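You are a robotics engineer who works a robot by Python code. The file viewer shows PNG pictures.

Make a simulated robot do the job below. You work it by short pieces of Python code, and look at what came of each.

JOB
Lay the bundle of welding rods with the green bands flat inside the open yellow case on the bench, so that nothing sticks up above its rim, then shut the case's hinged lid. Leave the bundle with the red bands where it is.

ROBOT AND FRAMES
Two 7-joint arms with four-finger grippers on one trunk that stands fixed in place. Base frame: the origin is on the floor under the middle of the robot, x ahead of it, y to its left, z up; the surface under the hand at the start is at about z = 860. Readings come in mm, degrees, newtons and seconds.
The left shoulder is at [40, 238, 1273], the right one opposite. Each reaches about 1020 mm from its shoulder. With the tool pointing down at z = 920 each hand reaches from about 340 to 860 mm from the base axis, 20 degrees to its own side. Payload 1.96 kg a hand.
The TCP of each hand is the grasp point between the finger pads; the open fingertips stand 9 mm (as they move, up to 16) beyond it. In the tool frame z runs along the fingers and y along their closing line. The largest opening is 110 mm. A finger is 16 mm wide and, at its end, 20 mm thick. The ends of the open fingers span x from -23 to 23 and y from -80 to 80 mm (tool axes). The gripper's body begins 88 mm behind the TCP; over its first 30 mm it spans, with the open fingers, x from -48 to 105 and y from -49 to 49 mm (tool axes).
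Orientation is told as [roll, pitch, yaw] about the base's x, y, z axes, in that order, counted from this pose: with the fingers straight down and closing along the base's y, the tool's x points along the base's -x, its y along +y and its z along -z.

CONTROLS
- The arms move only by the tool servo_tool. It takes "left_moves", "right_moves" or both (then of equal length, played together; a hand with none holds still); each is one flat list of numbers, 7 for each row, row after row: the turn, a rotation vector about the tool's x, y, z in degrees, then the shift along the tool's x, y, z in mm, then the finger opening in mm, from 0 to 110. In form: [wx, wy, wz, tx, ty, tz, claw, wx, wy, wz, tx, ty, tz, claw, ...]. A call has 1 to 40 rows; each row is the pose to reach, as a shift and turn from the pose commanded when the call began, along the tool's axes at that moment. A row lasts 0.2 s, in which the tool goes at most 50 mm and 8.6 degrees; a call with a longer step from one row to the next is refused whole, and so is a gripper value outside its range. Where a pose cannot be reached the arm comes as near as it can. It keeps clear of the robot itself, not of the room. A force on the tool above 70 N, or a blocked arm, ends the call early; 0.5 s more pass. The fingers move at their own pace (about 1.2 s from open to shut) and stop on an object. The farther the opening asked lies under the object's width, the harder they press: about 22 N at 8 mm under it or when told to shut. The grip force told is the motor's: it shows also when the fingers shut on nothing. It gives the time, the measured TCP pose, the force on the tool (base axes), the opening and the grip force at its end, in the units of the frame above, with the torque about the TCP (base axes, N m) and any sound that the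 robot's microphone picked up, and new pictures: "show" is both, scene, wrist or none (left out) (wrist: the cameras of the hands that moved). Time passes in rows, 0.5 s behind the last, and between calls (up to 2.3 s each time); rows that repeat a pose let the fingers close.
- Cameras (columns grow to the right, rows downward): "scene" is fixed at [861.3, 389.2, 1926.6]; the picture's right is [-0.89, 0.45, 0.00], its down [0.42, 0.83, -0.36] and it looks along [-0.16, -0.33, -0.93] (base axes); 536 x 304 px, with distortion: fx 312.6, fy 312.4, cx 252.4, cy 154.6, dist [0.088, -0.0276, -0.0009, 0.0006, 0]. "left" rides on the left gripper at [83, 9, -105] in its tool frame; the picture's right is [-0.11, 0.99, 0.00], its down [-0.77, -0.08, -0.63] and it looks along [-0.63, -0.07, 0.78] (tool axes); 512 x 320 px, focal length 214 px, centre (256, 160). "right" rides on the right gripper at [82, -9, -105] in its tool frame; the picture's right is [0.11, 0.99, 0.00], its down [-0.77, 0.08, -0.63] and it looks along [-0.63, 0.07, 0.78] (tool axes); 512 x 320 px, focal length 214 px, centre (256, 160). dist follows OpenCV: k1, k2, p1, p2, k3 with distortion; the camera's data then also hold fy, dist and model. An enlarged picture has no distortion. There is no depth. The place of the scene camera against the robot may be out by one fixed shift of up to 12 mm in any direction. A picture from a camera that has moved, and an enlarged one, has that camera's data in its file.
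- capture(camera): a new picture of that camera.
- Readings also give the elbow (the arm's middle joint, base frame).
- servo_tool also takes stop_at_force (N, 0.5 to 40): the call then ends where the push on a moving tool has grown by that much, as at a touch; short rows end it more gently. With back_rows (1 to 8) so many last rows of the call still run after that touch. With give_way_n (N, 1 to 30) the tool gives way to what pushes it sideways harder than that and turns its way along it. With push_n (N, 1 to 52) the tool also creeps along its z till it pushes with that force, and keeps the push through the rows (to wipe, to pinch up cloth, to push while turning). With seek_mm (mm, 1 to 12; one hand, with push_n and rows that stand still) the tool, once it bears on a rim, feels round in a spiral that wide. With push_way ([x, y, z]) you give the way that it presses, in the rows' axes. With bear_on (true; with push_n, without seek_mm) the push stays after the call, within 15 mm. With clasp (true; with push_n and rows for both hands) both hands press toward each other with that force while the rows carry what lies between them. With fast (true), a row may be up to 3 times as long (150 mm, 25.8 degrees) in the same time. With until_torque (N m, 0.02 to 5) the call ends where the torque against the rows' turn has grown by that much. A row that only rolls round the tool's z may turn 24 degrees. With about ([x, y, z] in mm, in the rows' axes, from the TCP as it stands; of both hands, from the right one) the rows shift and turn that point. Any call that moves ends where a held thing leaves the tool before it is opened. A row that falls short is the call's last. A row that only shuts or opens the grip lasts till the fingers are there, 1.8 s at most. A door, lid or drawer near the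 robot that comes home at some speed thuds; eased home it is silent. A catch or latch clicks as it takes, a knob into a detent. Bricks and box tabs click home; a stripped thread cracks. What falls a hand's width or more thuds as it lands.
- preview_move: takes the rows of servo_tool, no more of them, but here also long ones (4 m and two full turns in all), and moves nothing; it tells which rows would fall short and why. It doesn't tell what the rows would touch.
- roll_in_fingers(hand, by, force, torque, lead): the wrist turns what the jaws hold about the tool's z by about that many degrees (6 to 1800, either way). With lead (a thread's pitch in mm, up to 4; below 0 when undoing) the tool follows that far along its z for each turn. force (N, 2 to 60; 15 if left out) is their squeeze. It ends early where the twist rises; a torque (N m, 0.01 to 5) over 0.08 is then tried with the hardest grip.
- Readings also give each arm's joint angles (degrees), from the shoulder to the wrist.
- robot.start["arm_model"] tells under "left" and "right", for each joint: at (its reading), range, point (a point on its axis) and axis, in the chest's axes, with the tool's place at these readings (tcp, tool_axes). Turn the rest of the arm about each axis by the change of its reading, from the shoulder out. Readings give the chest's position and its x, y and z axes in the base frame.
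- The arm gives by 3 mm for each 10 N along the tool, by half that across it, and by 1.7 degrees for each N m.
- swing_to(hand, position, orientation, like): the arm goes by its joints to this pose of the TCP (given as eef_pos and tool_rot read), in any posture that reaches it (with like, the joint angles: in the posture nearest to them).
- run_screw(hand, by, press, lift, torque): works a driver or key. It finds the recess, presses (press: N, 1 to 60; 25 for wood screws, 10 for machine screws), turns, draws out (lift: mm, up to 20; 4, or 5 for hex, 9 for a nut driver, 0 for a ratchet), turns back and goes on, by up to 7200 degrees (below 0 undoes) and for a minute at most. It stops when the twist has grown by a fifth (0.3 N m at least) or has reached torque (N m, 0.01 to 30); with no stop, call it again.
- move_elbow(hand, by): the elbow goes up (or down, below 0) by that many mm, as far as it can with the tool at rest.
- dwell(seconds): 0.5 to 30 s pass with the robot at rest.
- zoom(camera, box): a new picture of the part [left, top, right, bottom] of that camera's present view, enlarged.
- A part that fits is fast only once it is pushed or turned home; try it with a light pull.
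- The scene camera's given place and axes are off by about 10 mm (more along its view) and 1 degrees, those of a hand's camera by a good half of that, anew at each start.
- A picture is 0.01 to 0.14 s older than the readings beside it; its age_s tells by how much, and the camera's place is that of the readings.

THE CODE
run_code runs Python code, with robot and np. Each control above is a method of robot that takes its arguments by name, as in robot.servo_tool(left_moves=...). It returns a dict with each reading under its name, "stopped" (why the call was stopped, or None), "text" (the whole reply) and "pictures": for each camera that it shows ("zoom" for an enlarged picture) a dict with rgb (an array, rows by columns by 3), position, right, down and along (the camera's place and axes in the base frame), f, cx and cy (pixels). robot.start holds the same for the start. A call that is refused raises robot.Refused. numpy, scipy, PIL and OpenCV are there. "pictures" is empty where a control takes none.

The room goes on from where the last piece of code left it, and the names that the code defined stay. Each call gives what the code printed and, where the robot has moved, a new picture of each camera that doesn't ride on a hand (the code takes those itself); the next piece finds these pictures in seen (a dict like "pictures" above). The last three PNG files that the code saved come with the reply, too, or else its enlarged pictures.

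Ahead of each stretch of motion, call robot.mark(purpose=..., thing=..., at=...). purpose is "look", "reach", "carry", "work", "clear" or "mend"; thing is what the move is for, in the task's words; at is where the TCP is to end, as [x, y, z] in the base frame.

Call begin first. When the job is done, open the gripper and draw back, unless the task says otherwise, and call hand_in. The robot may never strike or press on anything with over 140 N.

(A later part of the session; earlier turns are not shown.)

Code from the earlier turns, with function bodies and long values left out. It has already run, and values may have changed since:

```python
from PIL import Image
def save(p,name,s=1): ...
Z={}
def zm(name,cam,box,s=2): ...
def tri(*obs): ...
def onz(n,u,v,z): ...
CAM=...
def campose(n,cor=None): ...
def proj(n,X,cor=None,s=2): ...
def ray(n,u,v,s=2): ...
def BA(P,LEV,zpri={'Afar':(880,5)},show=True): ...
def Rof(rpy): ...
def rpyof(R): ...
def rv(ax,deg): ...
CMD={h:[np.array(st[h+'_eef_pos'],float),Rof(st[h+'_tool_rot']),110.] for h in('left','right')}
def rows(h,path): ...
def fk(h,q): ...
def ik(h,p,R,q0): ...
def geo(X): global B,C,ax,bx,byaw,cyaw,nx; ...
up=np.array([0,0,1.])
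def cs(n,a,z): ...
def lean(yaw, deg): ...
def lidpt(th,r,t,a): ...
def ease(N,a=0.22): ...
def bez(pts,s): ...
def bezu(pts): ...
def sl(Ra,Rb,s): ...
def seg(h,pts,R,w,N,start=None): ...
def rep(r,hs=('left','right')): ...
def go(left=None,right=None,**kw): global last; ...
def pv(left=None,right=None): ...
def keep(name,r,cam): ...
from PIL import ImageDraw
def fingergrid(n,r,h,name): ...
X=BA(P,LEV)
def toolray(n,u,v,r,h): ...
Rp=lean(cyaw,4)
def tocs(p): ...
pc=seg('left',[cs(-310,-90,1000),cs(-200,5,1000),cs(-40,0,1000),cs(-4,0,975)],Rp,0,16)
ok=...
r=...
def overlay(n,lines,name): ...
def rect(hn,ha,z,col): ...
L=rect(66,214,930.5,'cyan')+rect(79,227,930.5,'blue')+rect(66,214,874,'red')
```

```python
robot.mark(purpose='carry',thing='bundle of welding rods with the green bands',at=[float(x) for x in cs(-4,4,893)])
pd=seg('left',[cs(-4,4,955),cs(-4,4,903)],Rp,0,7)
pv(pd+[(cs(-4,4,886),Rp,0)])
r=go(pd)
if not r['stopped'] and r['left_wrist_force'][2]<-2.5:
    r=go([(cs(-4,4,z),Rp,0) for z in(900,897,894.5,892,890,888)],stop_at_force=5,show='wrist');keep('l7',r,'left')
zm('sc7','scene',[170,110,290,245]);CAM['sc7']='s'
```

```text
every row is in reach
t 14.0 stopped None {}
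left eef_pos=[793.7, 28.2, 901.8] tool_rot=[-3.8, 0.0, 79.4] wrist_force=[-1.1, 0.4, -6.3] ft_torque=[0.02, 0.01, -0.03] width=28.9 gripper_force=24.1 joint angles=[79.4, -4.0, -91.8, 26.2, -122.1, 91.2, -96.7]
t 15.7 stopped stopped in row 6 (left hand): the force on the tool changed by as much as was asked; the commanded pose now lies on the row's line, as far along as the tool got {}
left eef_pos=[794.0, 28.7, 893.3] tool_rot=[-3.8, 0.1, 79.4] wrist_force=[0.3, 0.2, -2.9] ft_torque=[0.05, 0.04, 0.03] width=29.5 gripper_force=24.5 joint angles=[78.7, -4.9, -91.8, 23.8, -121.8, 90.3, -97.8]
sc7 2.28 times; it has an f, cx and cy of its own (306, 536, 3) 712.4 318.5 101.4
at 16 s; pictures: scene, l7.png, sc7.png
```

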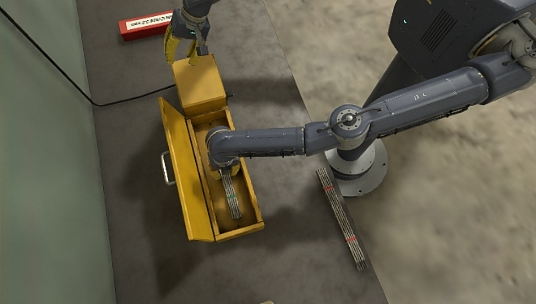

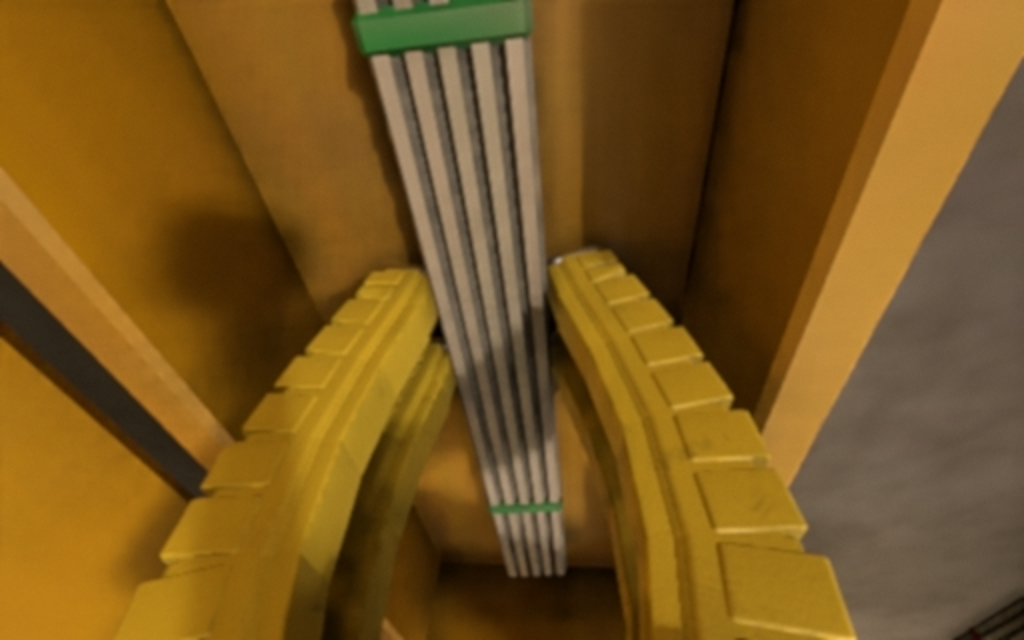

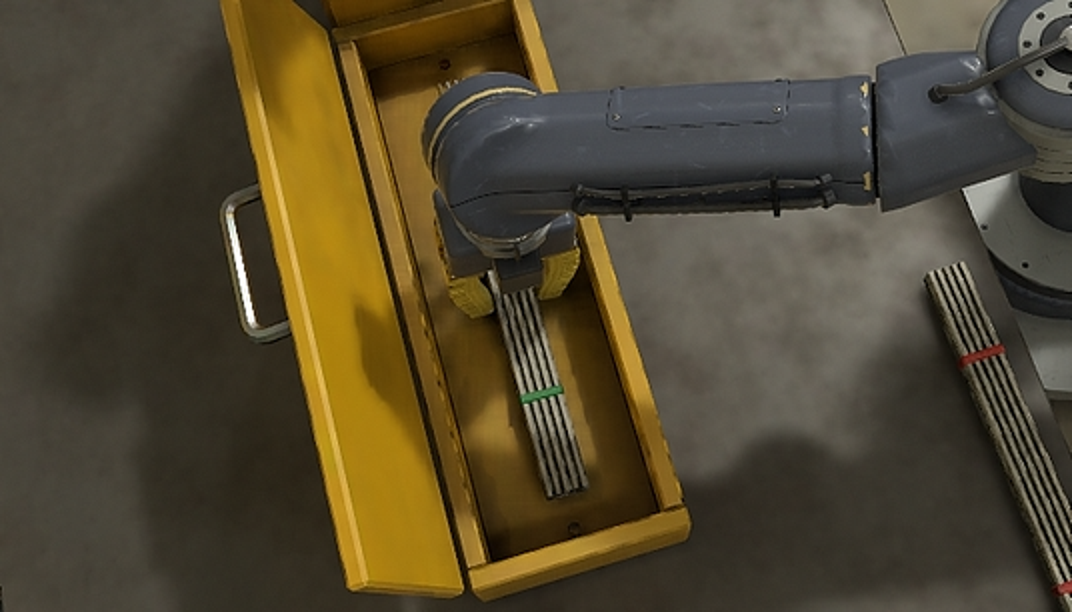

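```python
o1,d1=ray('handle',371,210);o2,d2=ray('handle',425,476)
for z in range(1000,1090,10):
    a=tocs(o1+d1*(z-o1[2])/d1[2]);b=tocs(o2+d2*(z-o2[2])/d2[2]);print(z,a.round(1),b.round(1),((a[1]+b[1])/2).round(1))
# cross-section lines (n,z) of hinge strip edges from several views
def line2(n,u,v):
    o,d=ray(n,u,v);oo=tocs(o)[[0,2]];dd=np.array([d@nx,d[2]]);return oo,dd/np.linalg.norm(dd)
def tri2(*obs):
    A=np.zeros((2,2));b=np.zeros(2);Ls=[line2(*o) for o in obs]
    for o,d in Ls: M=np.eye(2)-np.outer(d,d);A+=M;b+=M@o
    x=np.linalg.solve(A,b);return x.round(1),[round(abs((x-o)[0]*d[1]-(x-o)[1]*d[0]),1) for o,d in Ls]
print('hinge',tri2(('l7',100,385),('l6',240,160),('lc',600,328),('rc',600,350),('handle',675,300)))
print('lid inner top',tri2(('handle',503,300),('lc',600,580),('rc',600,584)))
print('lid outer top',[tocs(onz('handle',464,300,z)).round(1) for z in (1084,)])
```

```text
1000 [ 177.8  -75.5 1000. ] [ 178.2   31.7 1000. ] -21.9
1010 [ 175.9  -70.8 1010. ] [ 176.3   35.3 1010. ] -17.8
1020 [ 174.   -66.1 1020. ] [ 174.4   38.8 1020. ] -13.6
1030 [ 172.1  -61.4 1030. ] [ 172.5   42.4 1030. ] -9.5
1040 [ 170.3  -56.7 1040. ] [ 170.6   46.  1040. ] -5.4
1050 [ 168.4  -52.  1050. ] [ 168.7   49.5 1050. ] -1.2
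1060 [ 166.5  -47.3 1060. ] [ 166.9   53.1 1060. ] 2.9
1070 [ 164.6  -42.6 1070. ] [ 165.    56.7 1070. ] 7.0
1080 [ 162.7  -37.9 1080. ] [ 163.1   60.2 1080. ] 11.2
hinge (array([ 83. , 932.5]), [np.float64(0.2), np.float64(0.8), np.float64(0.3), np.float64(0.6), np.float64(0.3)])
lid inner top (array([ 125. , 1087.3]), [np.float64(0.0), np.float64(0.3), np.float64(0.3)])
lid outer top [array([ 138. ,    5.1, 1084. ])]
at 16 s; pictures: none, as the robot has not moved
```

```python
HN,HZ=83,932.5
RR=lambda le: lean(cyaw-180,le)
p0=CMD['left'][0]
pl=seg('left',[cs(-4,4,1000),cs(-4,4,1080),cs(-25,45,1140)],lean(cyaw,10),48,12)
pl=[(p,sl(CMD['left'][1],lean(cyaw,10),(p[2]-960)/180),w) for p,R,w in pl]
pr=seg('right',[cs(128,-195,1160),cs(130,-195,1110)],RR(25),45,12)
print([tocs(p).round(0).tolist() for p,_,_ in pl])
pv(pl+[pl[-1]],pr+[(cs(124,-195,1064),RR(25),45)])
```

```text
[[-4.0, 2.0, 901.0], [-4.0, 2.0, 919.0], [-4.0, 3.0, 944.0], [-4.0, 4.0, 970.0], [-5.0, 5.0, 996.0], [-6.0, 7.0, 1021.0], [-7.0, 11.0, 1046.0], [-10.0, 16.0, 1071.0], [-14.0, 23.0, 1096.0], [-19.0, 33.0, 1119.0], [-23.0, 41.0, 1134.0], [-25.0, 45.0, 1140.0]]
every row is in reach
at 16 s; pictures: scene
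```

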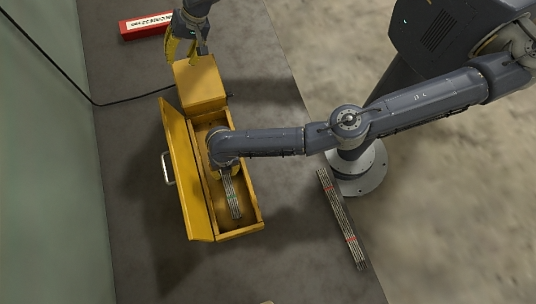

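```python
robot.mark(purpose='clear',thing='bundle of welding rods with the green bands',at=[float(x) for x in pl[-1][0]])
r=go([(CMD['left'][0],CMD['left'][1],48)])
if r['left_width']>40:
    r=go(pl,pr,show='wrist');keep('l8',r,'left');keep('r8',r,'right')
    Ll=[(lidpt(105.2,rr,t,-227),lidpt(105.2,rr,t,227),'cyan') for rr,t in((161,0),(161,14),(0,0))]+[(lidpt(105.2,0,0,-227),lidpt(105.2,161,0,-227),'cyan')]
    overlay('r8',L+Ll,'r8.png')
    zm('sc8','scene',[140,60,290,245]);CAM['sc8']='s'
```

```text
t 16.4 stopped None {}
left eef_pos=[794.1, 28.6, 893.6] tool_rot=[-3.8, 0.1, 79.4] wrist_force=[0.0, 1.2, 0.1] ft_torque=[-0.01, 0.0, 0.0] width=50.1 gripper_force=2.7 joint angles=[78.7, -5.0, -91.8, 23.5, -121.7, 90.3, -97.9]
t 19.2 stopped None {}
left eef_pos=[780.4, 74.7, 1140.1] tool_rot=[-10.2, -0.2, 79.4] wrist_force=[-0.1, -0.1, -0.7] ft_torque=[-0.02, -0.02, -0.03] width=50.1 gripper_force=2.9 joint angles=[98.2, 12.2, -91.7, 56.9, -121.8, 104.0, -88.4]
right eef_pos=[890.7, -188.6, 1110.6] tool_rot=[25.1, 0.0, -100.4] wrist_force=[-0.1, 0.2, 0.5] ft_torque=[-0.02, -0.02, 0.0] width=46.7 gripper_force=3.4 joint angles=[89.9, 12.6, -79.2, 41.0, -141.3, 92.3, -78.5]
sc8 1.67 times; it has an f, cx and cy of its own (306, 536, 3) 521.6 329.4 156.3
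at 19 s; pictures: scene, l8.png, r8.png, sc8.png
```

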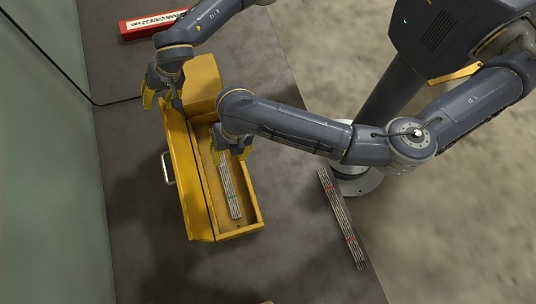

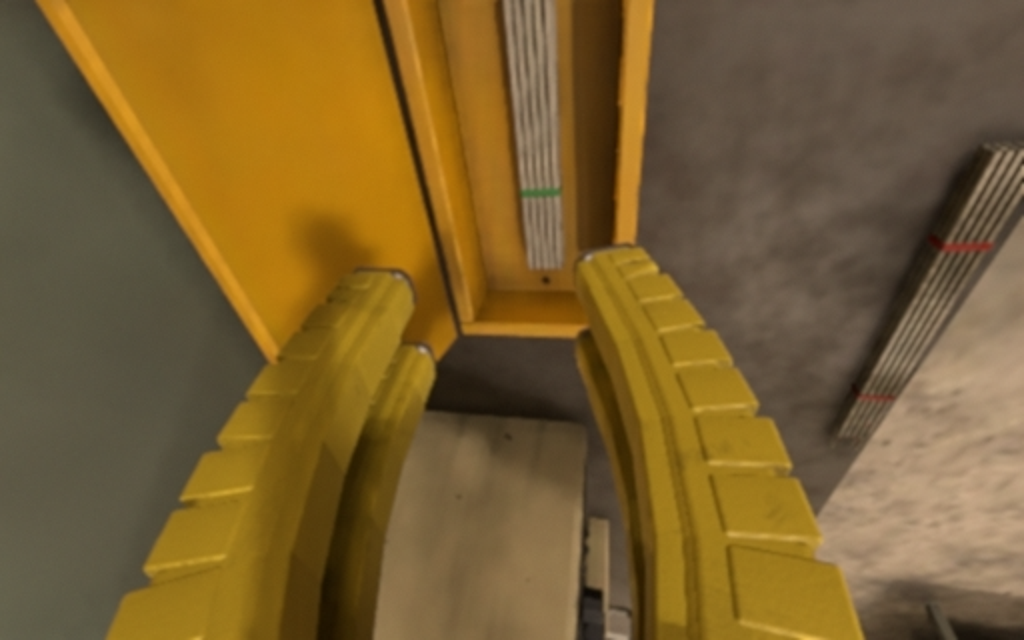

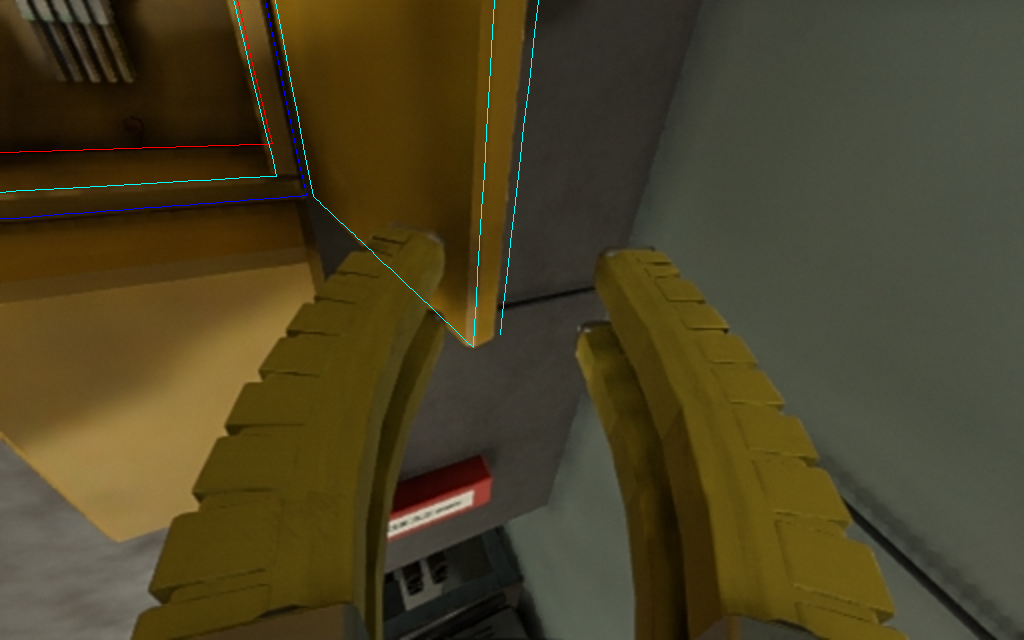

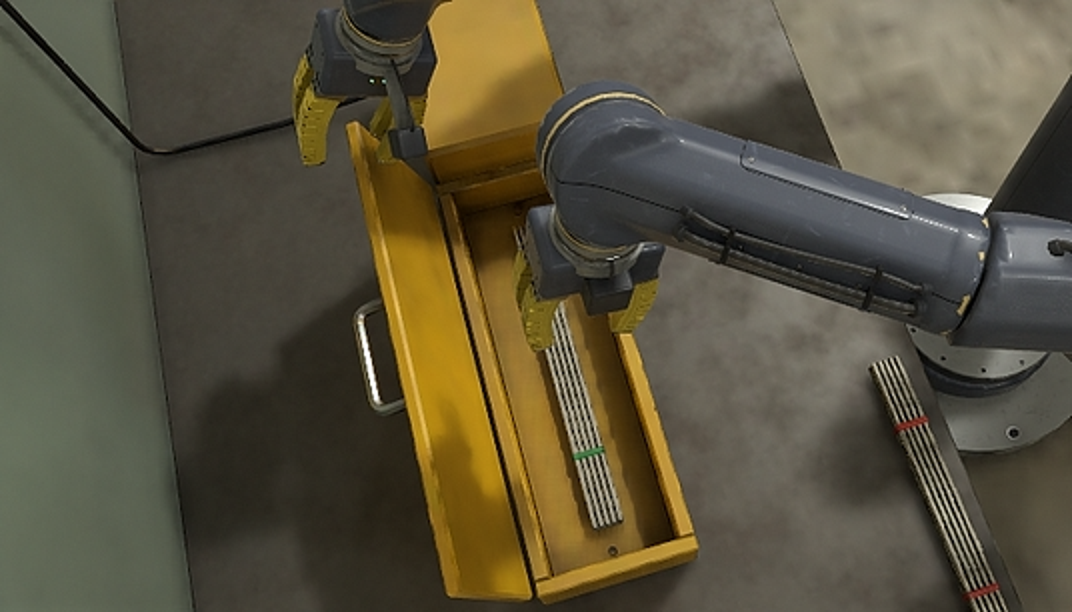

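```python
def edgepose(th,w=None):
    le=float(np.interp(th,[25,40,70,105],[46,38,27,25]));R=RR(le);u=R[:,2];v=nx*np.cos(np.radians(le))+up*np.sin(np.radians(le))
    phi=th-(90-le)
    if w is None: w=33 if th>96 else 28 if th>86 else 24 if th>76 else 20
    return (lidpt(th,130,6,-195)+v*4*phi/40-8*u,R,w)
e0=edgepose(105.2)
ins=seg('right',[e0[0]],e0[1],45,4);ins[-1]=(ins[-1][0],ins[-1][1],33)
sw=[edgepose(t) for t in(103.5,100,95.5,90.5,85.5,80.5,75.5,71,67,65)]
print(tocs(e0[0]));pv(None,ins+sw+[edgepose(t) for t in(55,45,35)])
robot.mark(purpose='work',thing="case's hinged lid",at=[float(x) for x in sw[-1][0]])
r=go(None,ins+sw,show='wrist');keep('r9',r,'right');print(r['text'].split('\n')[0:2], [l for l in r['text'].split('\n') if 'sound' in l or 'hear' in l])
def lidlines(th): return [(lidpt(th,rr,t,-227),lidpt(th,rr,t,227),'cyan') for rr,t in((161,0),(161,14))]+[(lidpt(th,0,0,-227),lidpt(th,161,0,-227),'cyan'),(lidpt(th,138,51,-50),lidpt(th,138,51,50),'red')]
overlay('r9',lidlines(65),'r9.png')
keep('l9',robot.capture(camera='left'),'left');overlay('l9',lidlines(65),'l9.png')
zm('sc9','scene',[140,60,290,245]);CAM['sc9']='s';overlay('sc9',lidlines(65),'sc9.png')
```

```text
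[ 123.1371034  -195.         1065.32839692]
every row is in reach
t 22.4 stopped None {}
right eef_pos=[792.5, -169.3, 1059.7] tool_rot=[29.1, 0.0, -100.4] wrist_force=[3.6, 1.3, 1.7] ft_torque=[0.01, -0.03, -0.02] width=22.8 gripper_force=5.6 joint angles=[86.7, 26.4, -86.4, 79.7, -148.1, 94.4, -52.6]
['time: 22.4', 'left_eef_pos: [780.4, 74.5, 1139.9]'] []
sc9 1.67 times; it has an f, cx and cy of its own (306, 536, 3) 521.6 329.4 156.3
at 22 s; pictures: scene, r9.png, l9.png, sc9.png
```

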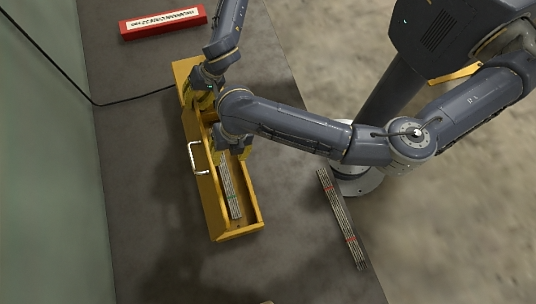

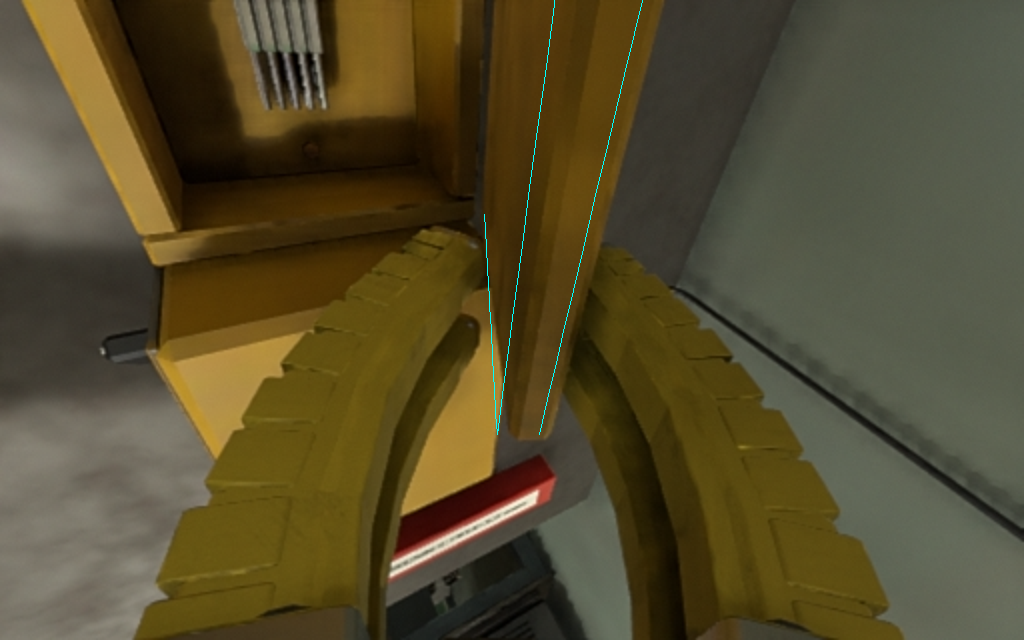

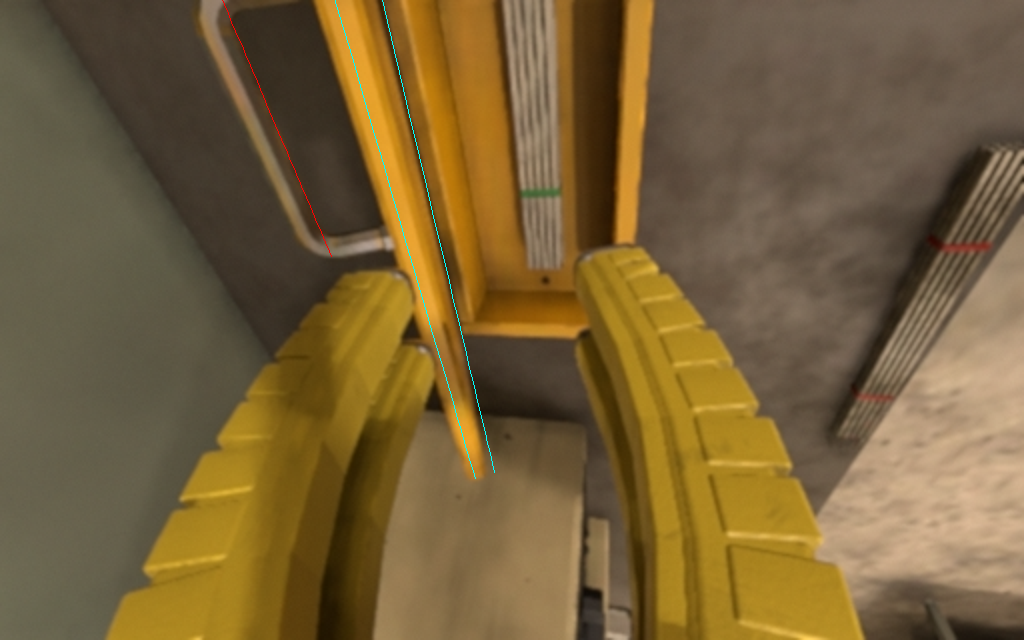

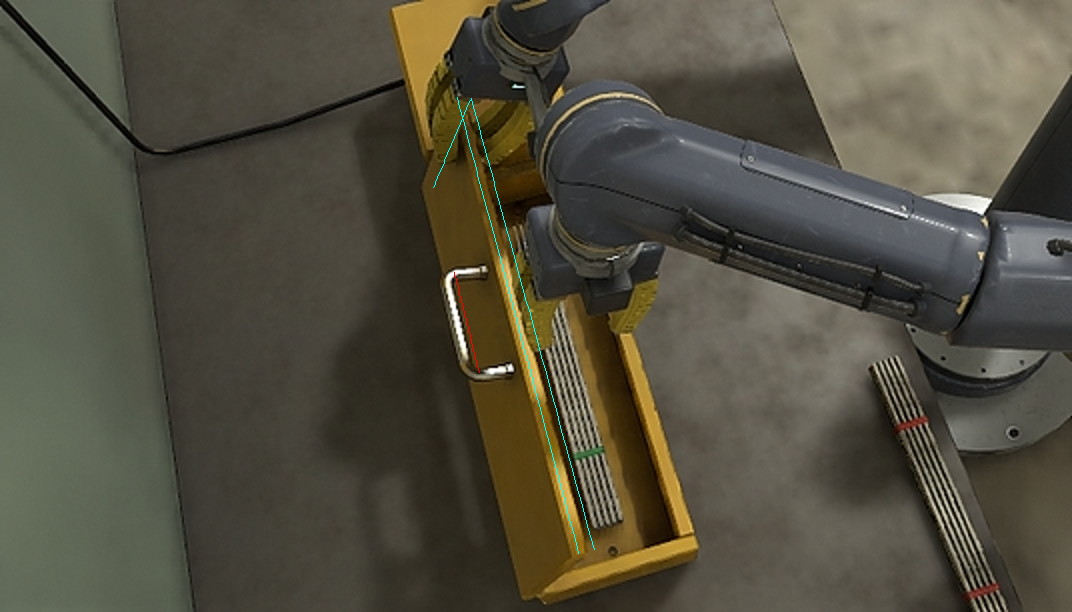

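```python
Re=CMD['right'][1];ue=Re[:,2];ve=np.cross(ue,ax);ve*=np.sign(ve@nx);print(ue,ve)
def pushpose(th,rF,w): return (lidpt(th,rF,14.5,-195)-7*ue-(w+2.5)/2*ve,Re,w)
print(tocs(pushpose(66.4,130,20)[0]),tocs(CMD['right'][0]))
print('knob',[tocs(tri(('case1',712,70),('r9',102,351),('r1',85,66))[0]).round(0)])
sw=[pushpose(t,np.interp(t,[33,66],[135,130]),20) for t in(64,59.5,54,48.5,43,38.5,35.5,34)]
pv(None,sw)
robot.mark(purpose='work',thing="case's hinged lid",at=[float(x) for x in sw[-1][0]])
r=go(None,sw,show='wrist');keep('r10',r,'right')
overlay('r10',lidlines(34),'r10.png')
keep('l10',robot.capture(camera='left'),'left');overlay('l10',lidlines(34),'l10.png')
zm('r10a','right',[180,80,340,200]);CAM['r10a']='r'
```

```text
[ 0.4742239  -0.08769084 -0.87602626] [ 0.86142259 -0.15928946  0.48226341]
[  31.01074608 -195.         1058.1389363 ] [  29.9751755 -195.        1060.0487996]
knob [array([-114., -267.,  934.])]
every row is in reach
t 24.3 stopped None {}
right eef_pos=[731.4, -159.3, 1020.7] tool_rot=[29.0, 0.0, -100.4] wrist_force=[1.2, 0.0, 0.5] ft_torque=[0.0, -0.02, -0.01] width=22.8 gripper_force=5.2 joint angles=[85.8, 30.0, -91.7, 93.3, -150.8, 94.7, -41.0]
r10a 2.67 times; it has an f, cx and cy of its own (320, 512, 3) 570.0 245.3 213.3
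at 24 s; pictures: scene, r10.png, l10.png, r10a.png
```

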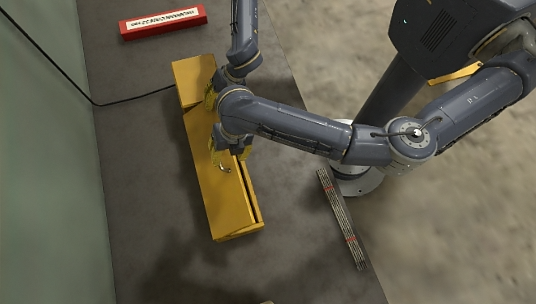

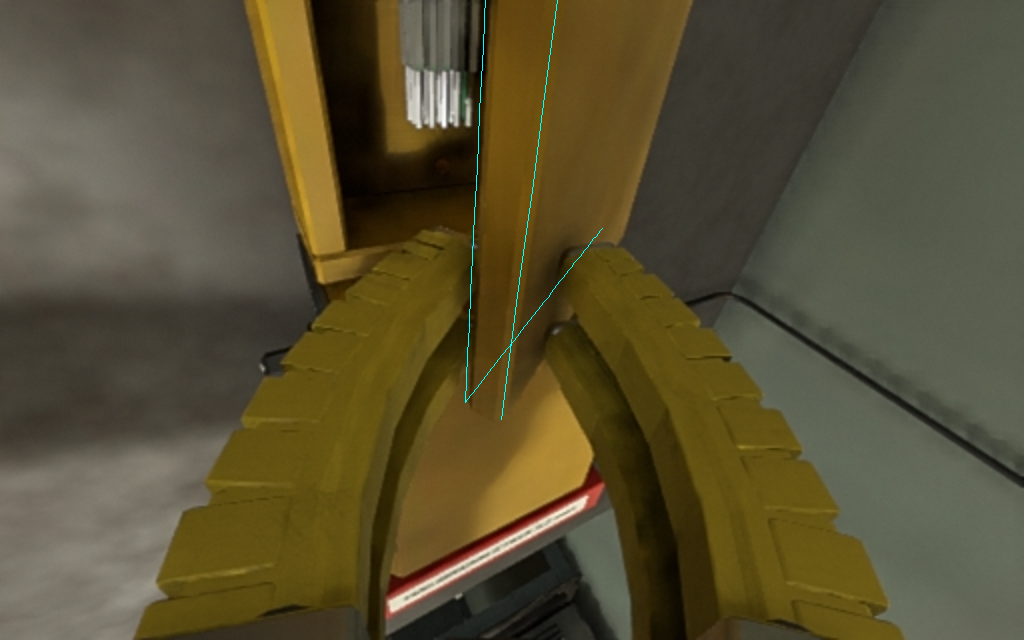

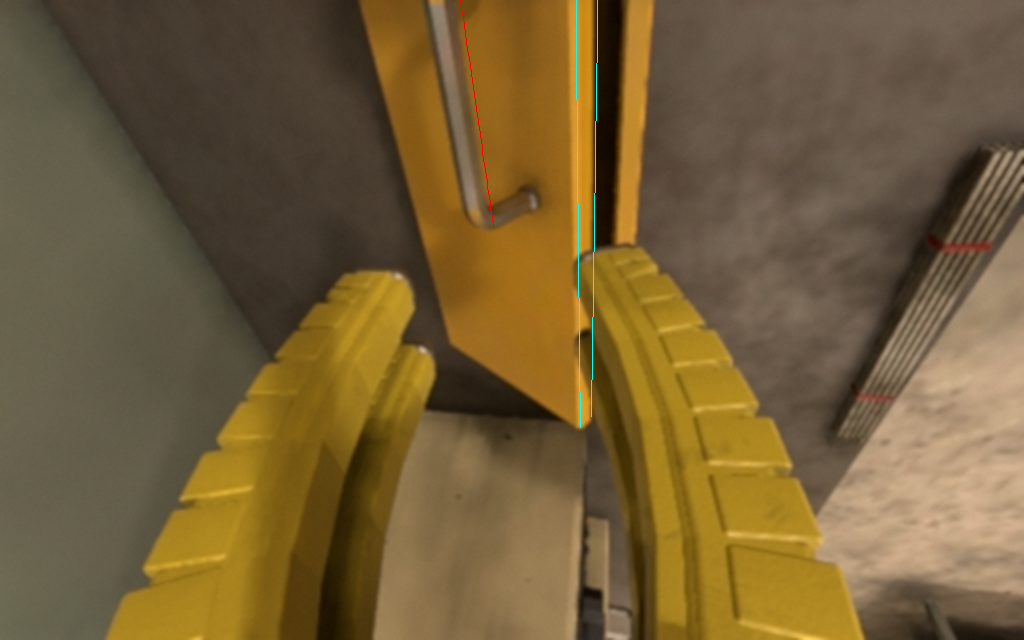

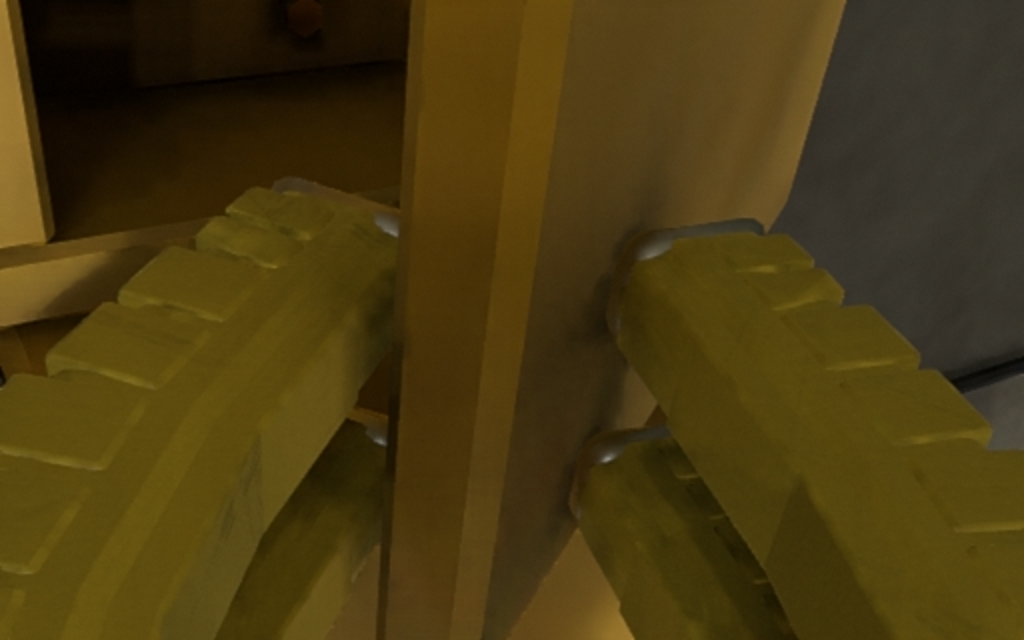

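```python
sw=[pushpose(t,rF,w) for t,rF,w in((32.5,135,24),(29,135.5,28),(24.5,136,32),(20,136.5,36),(15.5,137,40),(11.5,137.5,40),(8,138,40),(5.5,138,40),(4,138,40))]
fin=[pushpose(t,138,40) for t in(3,2,1,0,-1,-2,-3,-4)]
pv(None,sw+fin)
robot.mark(purpose='work',thing="case's hinged lid",at=[float(x) for x in fin[3][0]])
r=go(None,sw)
def extra(r): print([l for l in r['text'].split('\n') if not l.startswith(('left','right','chest','time'))])
extra(r)
if not r['stopped'] and np.linalg.norm(r['right_wrist_force'])<8:
    r=go(None,fin,stop_at_force=9);extra(r)
keep('r11',robot.capture(camera='right'),'right');print(tocs(r['right_eef_pos']),tocs(fin[3][0]))
keep('l11',robot.capture(camera='left'),'left');overlay('l11',lidlines(0),'l11.png')
zm('sc11','scene',[200,205,280,250]);CAM['sc11']='s'
```

```text
every row is in reach
t 26.5 stopped None {}
right eef_pos=[688.0, -151.5, 950.7] tool_rot=[28.8, 0.0, -100.4] wrist_force=[0.0, -0.2, 0.0] ft_torque=[0.04, 0.02, 0.02] width=42.1 gripper_force=2.7 joint angles=[82.2, 30.8, -97.2, 99.4, -154.9, 91.3, -31.0]
[]
t 28.2 stopped stopped in row 6 (right hand): the force on the tool changed by as much as was asked; the commanded pose now lies on the row's line, as far along as the tool got {}
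right eef_pos=[686.9, -149.5, 946.4] tool_rot=[29.4, 0.2, -100.4] wrist_force=[0.0, -0.4, 2.7] ft_torque=[0.03, -0.05, -0.01] width=42.6 gripper_force=4.0 joint angles=[83.7, 30.6, -100.5, 99.6, -154.0, 88.7, -27.8]
['heard: thud', "stopped in row 6 (right hand): the force on the tool changed by as much as was asked; the commanded pose now lies on the row's line, as far along as the tool got"]
[ -76.53355199 -192.92799078  946.4       ] [ -76.99140185 -195.          942.88408641]
sc11 6.72 times; it has an f, cx and cy of its own (306, 536, 3) 2102.1 350.9 -334.7
at 28 s; pictures: scene, r11.png, l11.png, sc11.png
```

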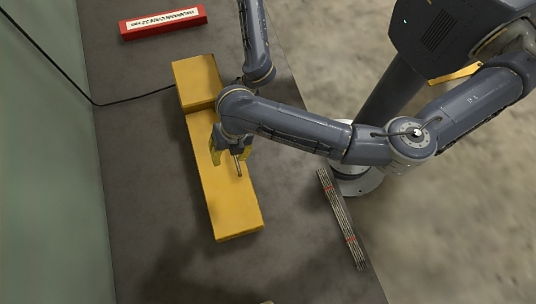

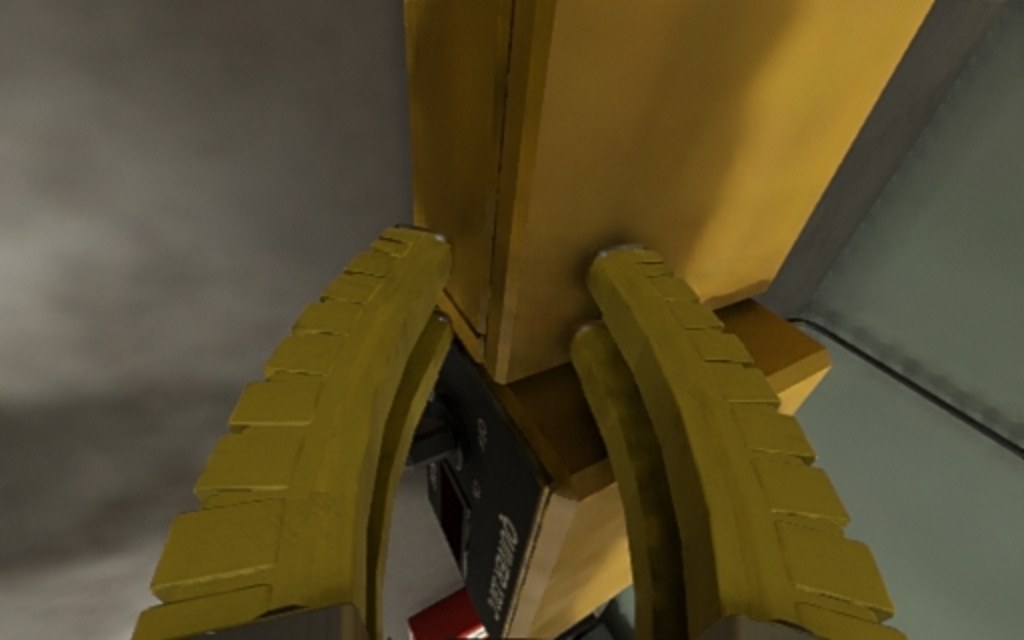

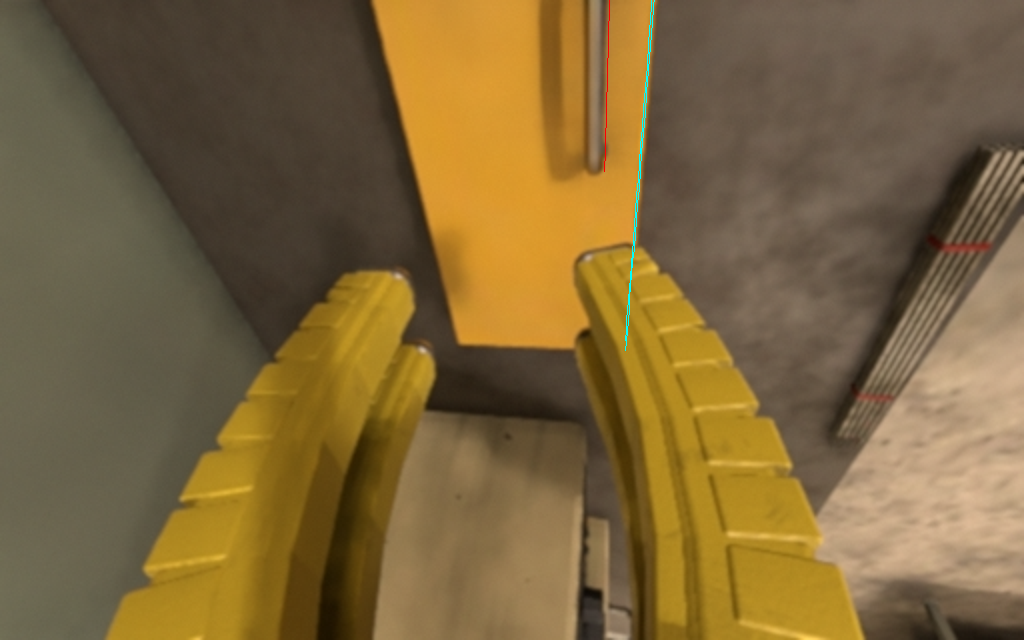

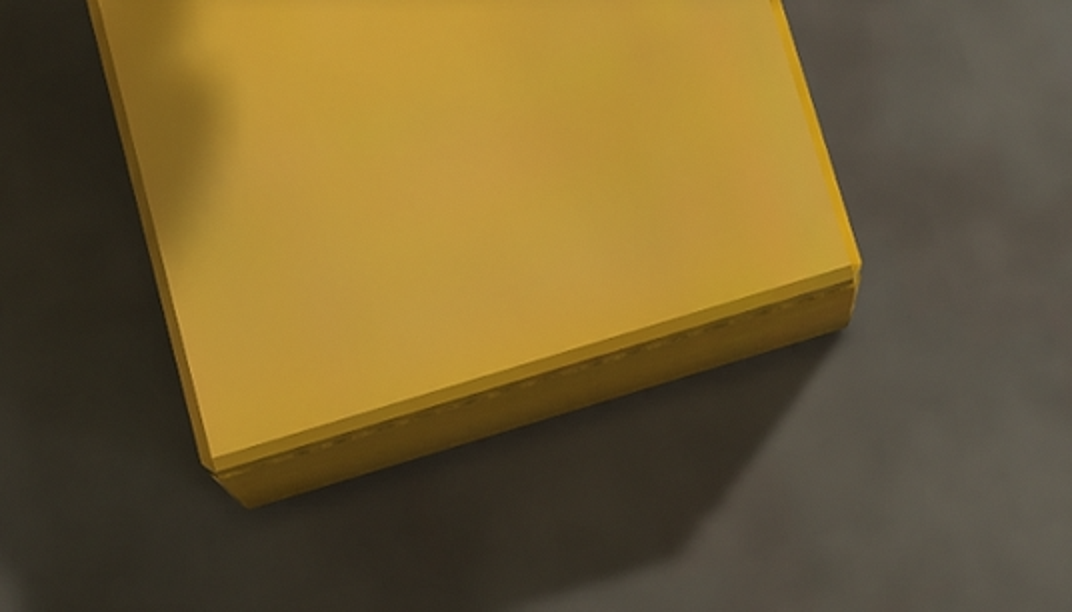

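```python
pr=seg('right',[cs(-95,-193,1010),cs(-210,-200,1090)],CMD['right'][1],110,9)
pr[0]=(pr[0][0],pr[0][1],40)
pl=seg('left',[cs(-190,110,1160)],CMD['left'][1],110,9)
t=robot.preview_move(left_moves=rows('left',pl),right_moves=rows('right',pr))['text'];print(t)
if 'every row' not in t:
    pr=seg('right',[cs(-95,-193,1010),cs(-200,-200,1090)],RR(12),110,9);pr[0]=(pr[0][0],pr[0][1],40)
    t=robot.preview_move(left_moves=rows('left',pl),right_moves=rows('right',pr))['text'];print(t)
if 'every row' in t:
    robot.mark(purpose='clear',thing="case's hinged lid",at=[float(x) for x in pr[-1][0]])
    r=go(pl,pr,show='wrist');extra(r);keep('r12',r,'right');keep('l12',r,'left')
    zm('all2','scene',[60,0,440,304])
```

```text
every row is in reach
t 30.5 stopped None {}
left eef_pos=[630.3, 169.0, 1159.9] tool_rot=[-10.2, -0.2, 79.5] wrist_force=[0.2, 0.9, -0.1] ft_torque=[-0.01, -0.01, 0.01] width=109.9 gripper_force=0.0 joint angles=[101.0, 35.6, -89.4, 99.2, -123.1, 108.7, -71.6]
right eef_pos=[555.6, -134.1, 1090.7] tool_rot=[28.8, 0.2, -100.5] wrist_force=[0.5, 0.2, -0.5] ft_torque=[0.0, 0.0, 0.01] width=110.0 gripper_force=0.1 joint angles=[99.4, 33.6, -98.6, 125.8, -148.5, 108.3, -20.8]
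[]
all2 1.03 times; it has an f, cx and cy of its own (306, 536, 3) 320.6 270.4 155.4
at 30 s; pictures: scene, r12.png, l12.png, all2.png
```

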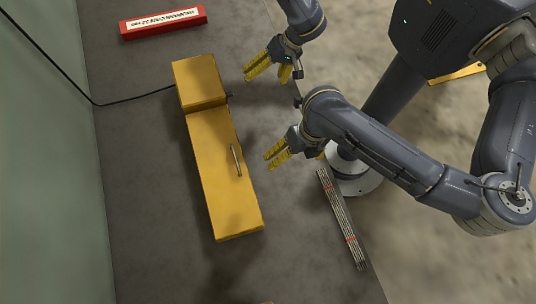

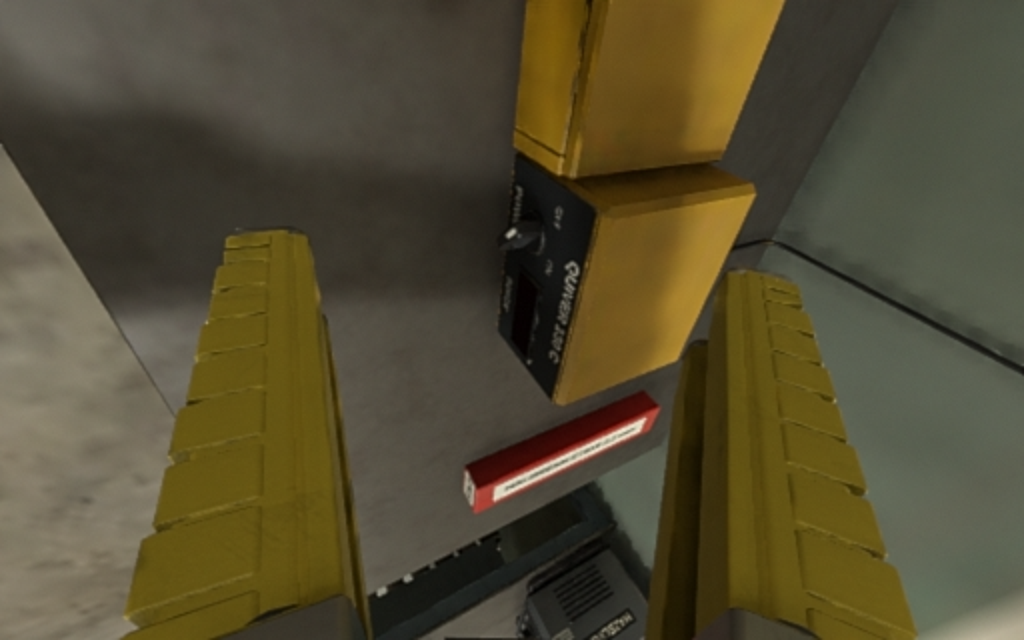

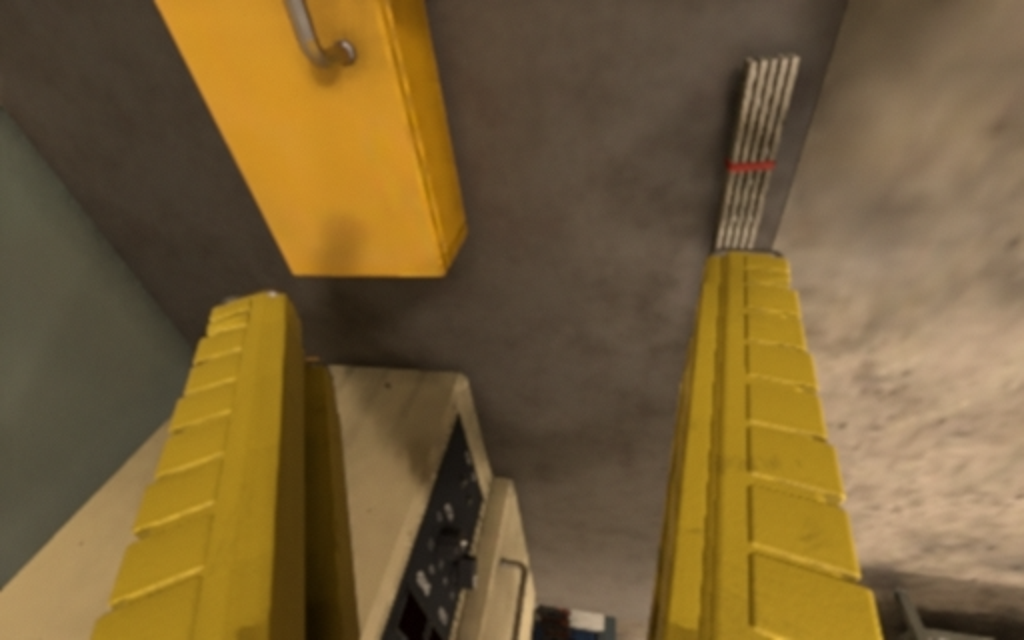

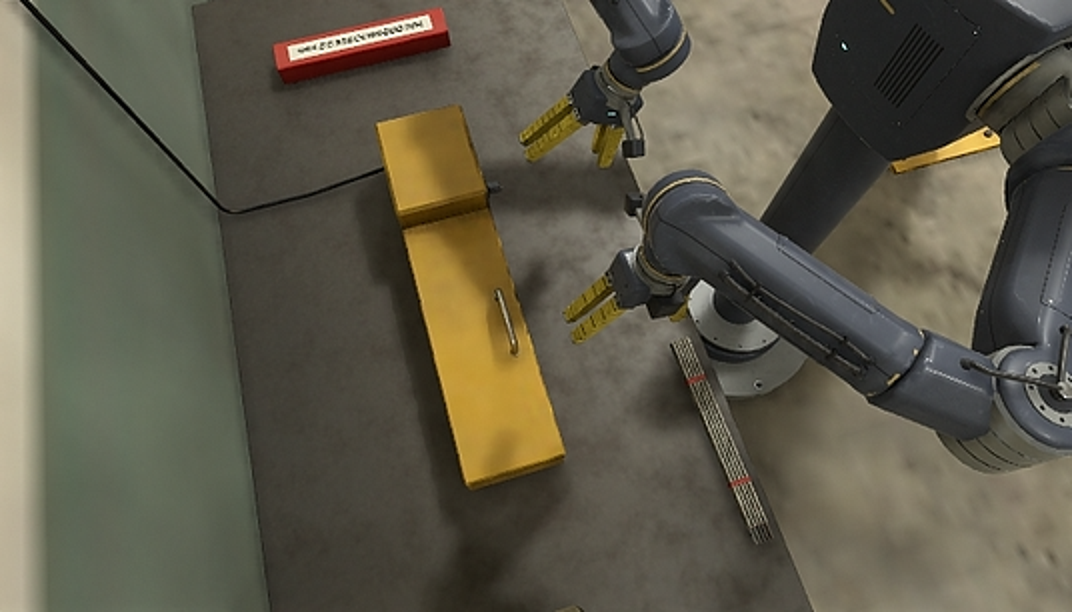

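Request:
hand_in()

```text
Handed in.
```

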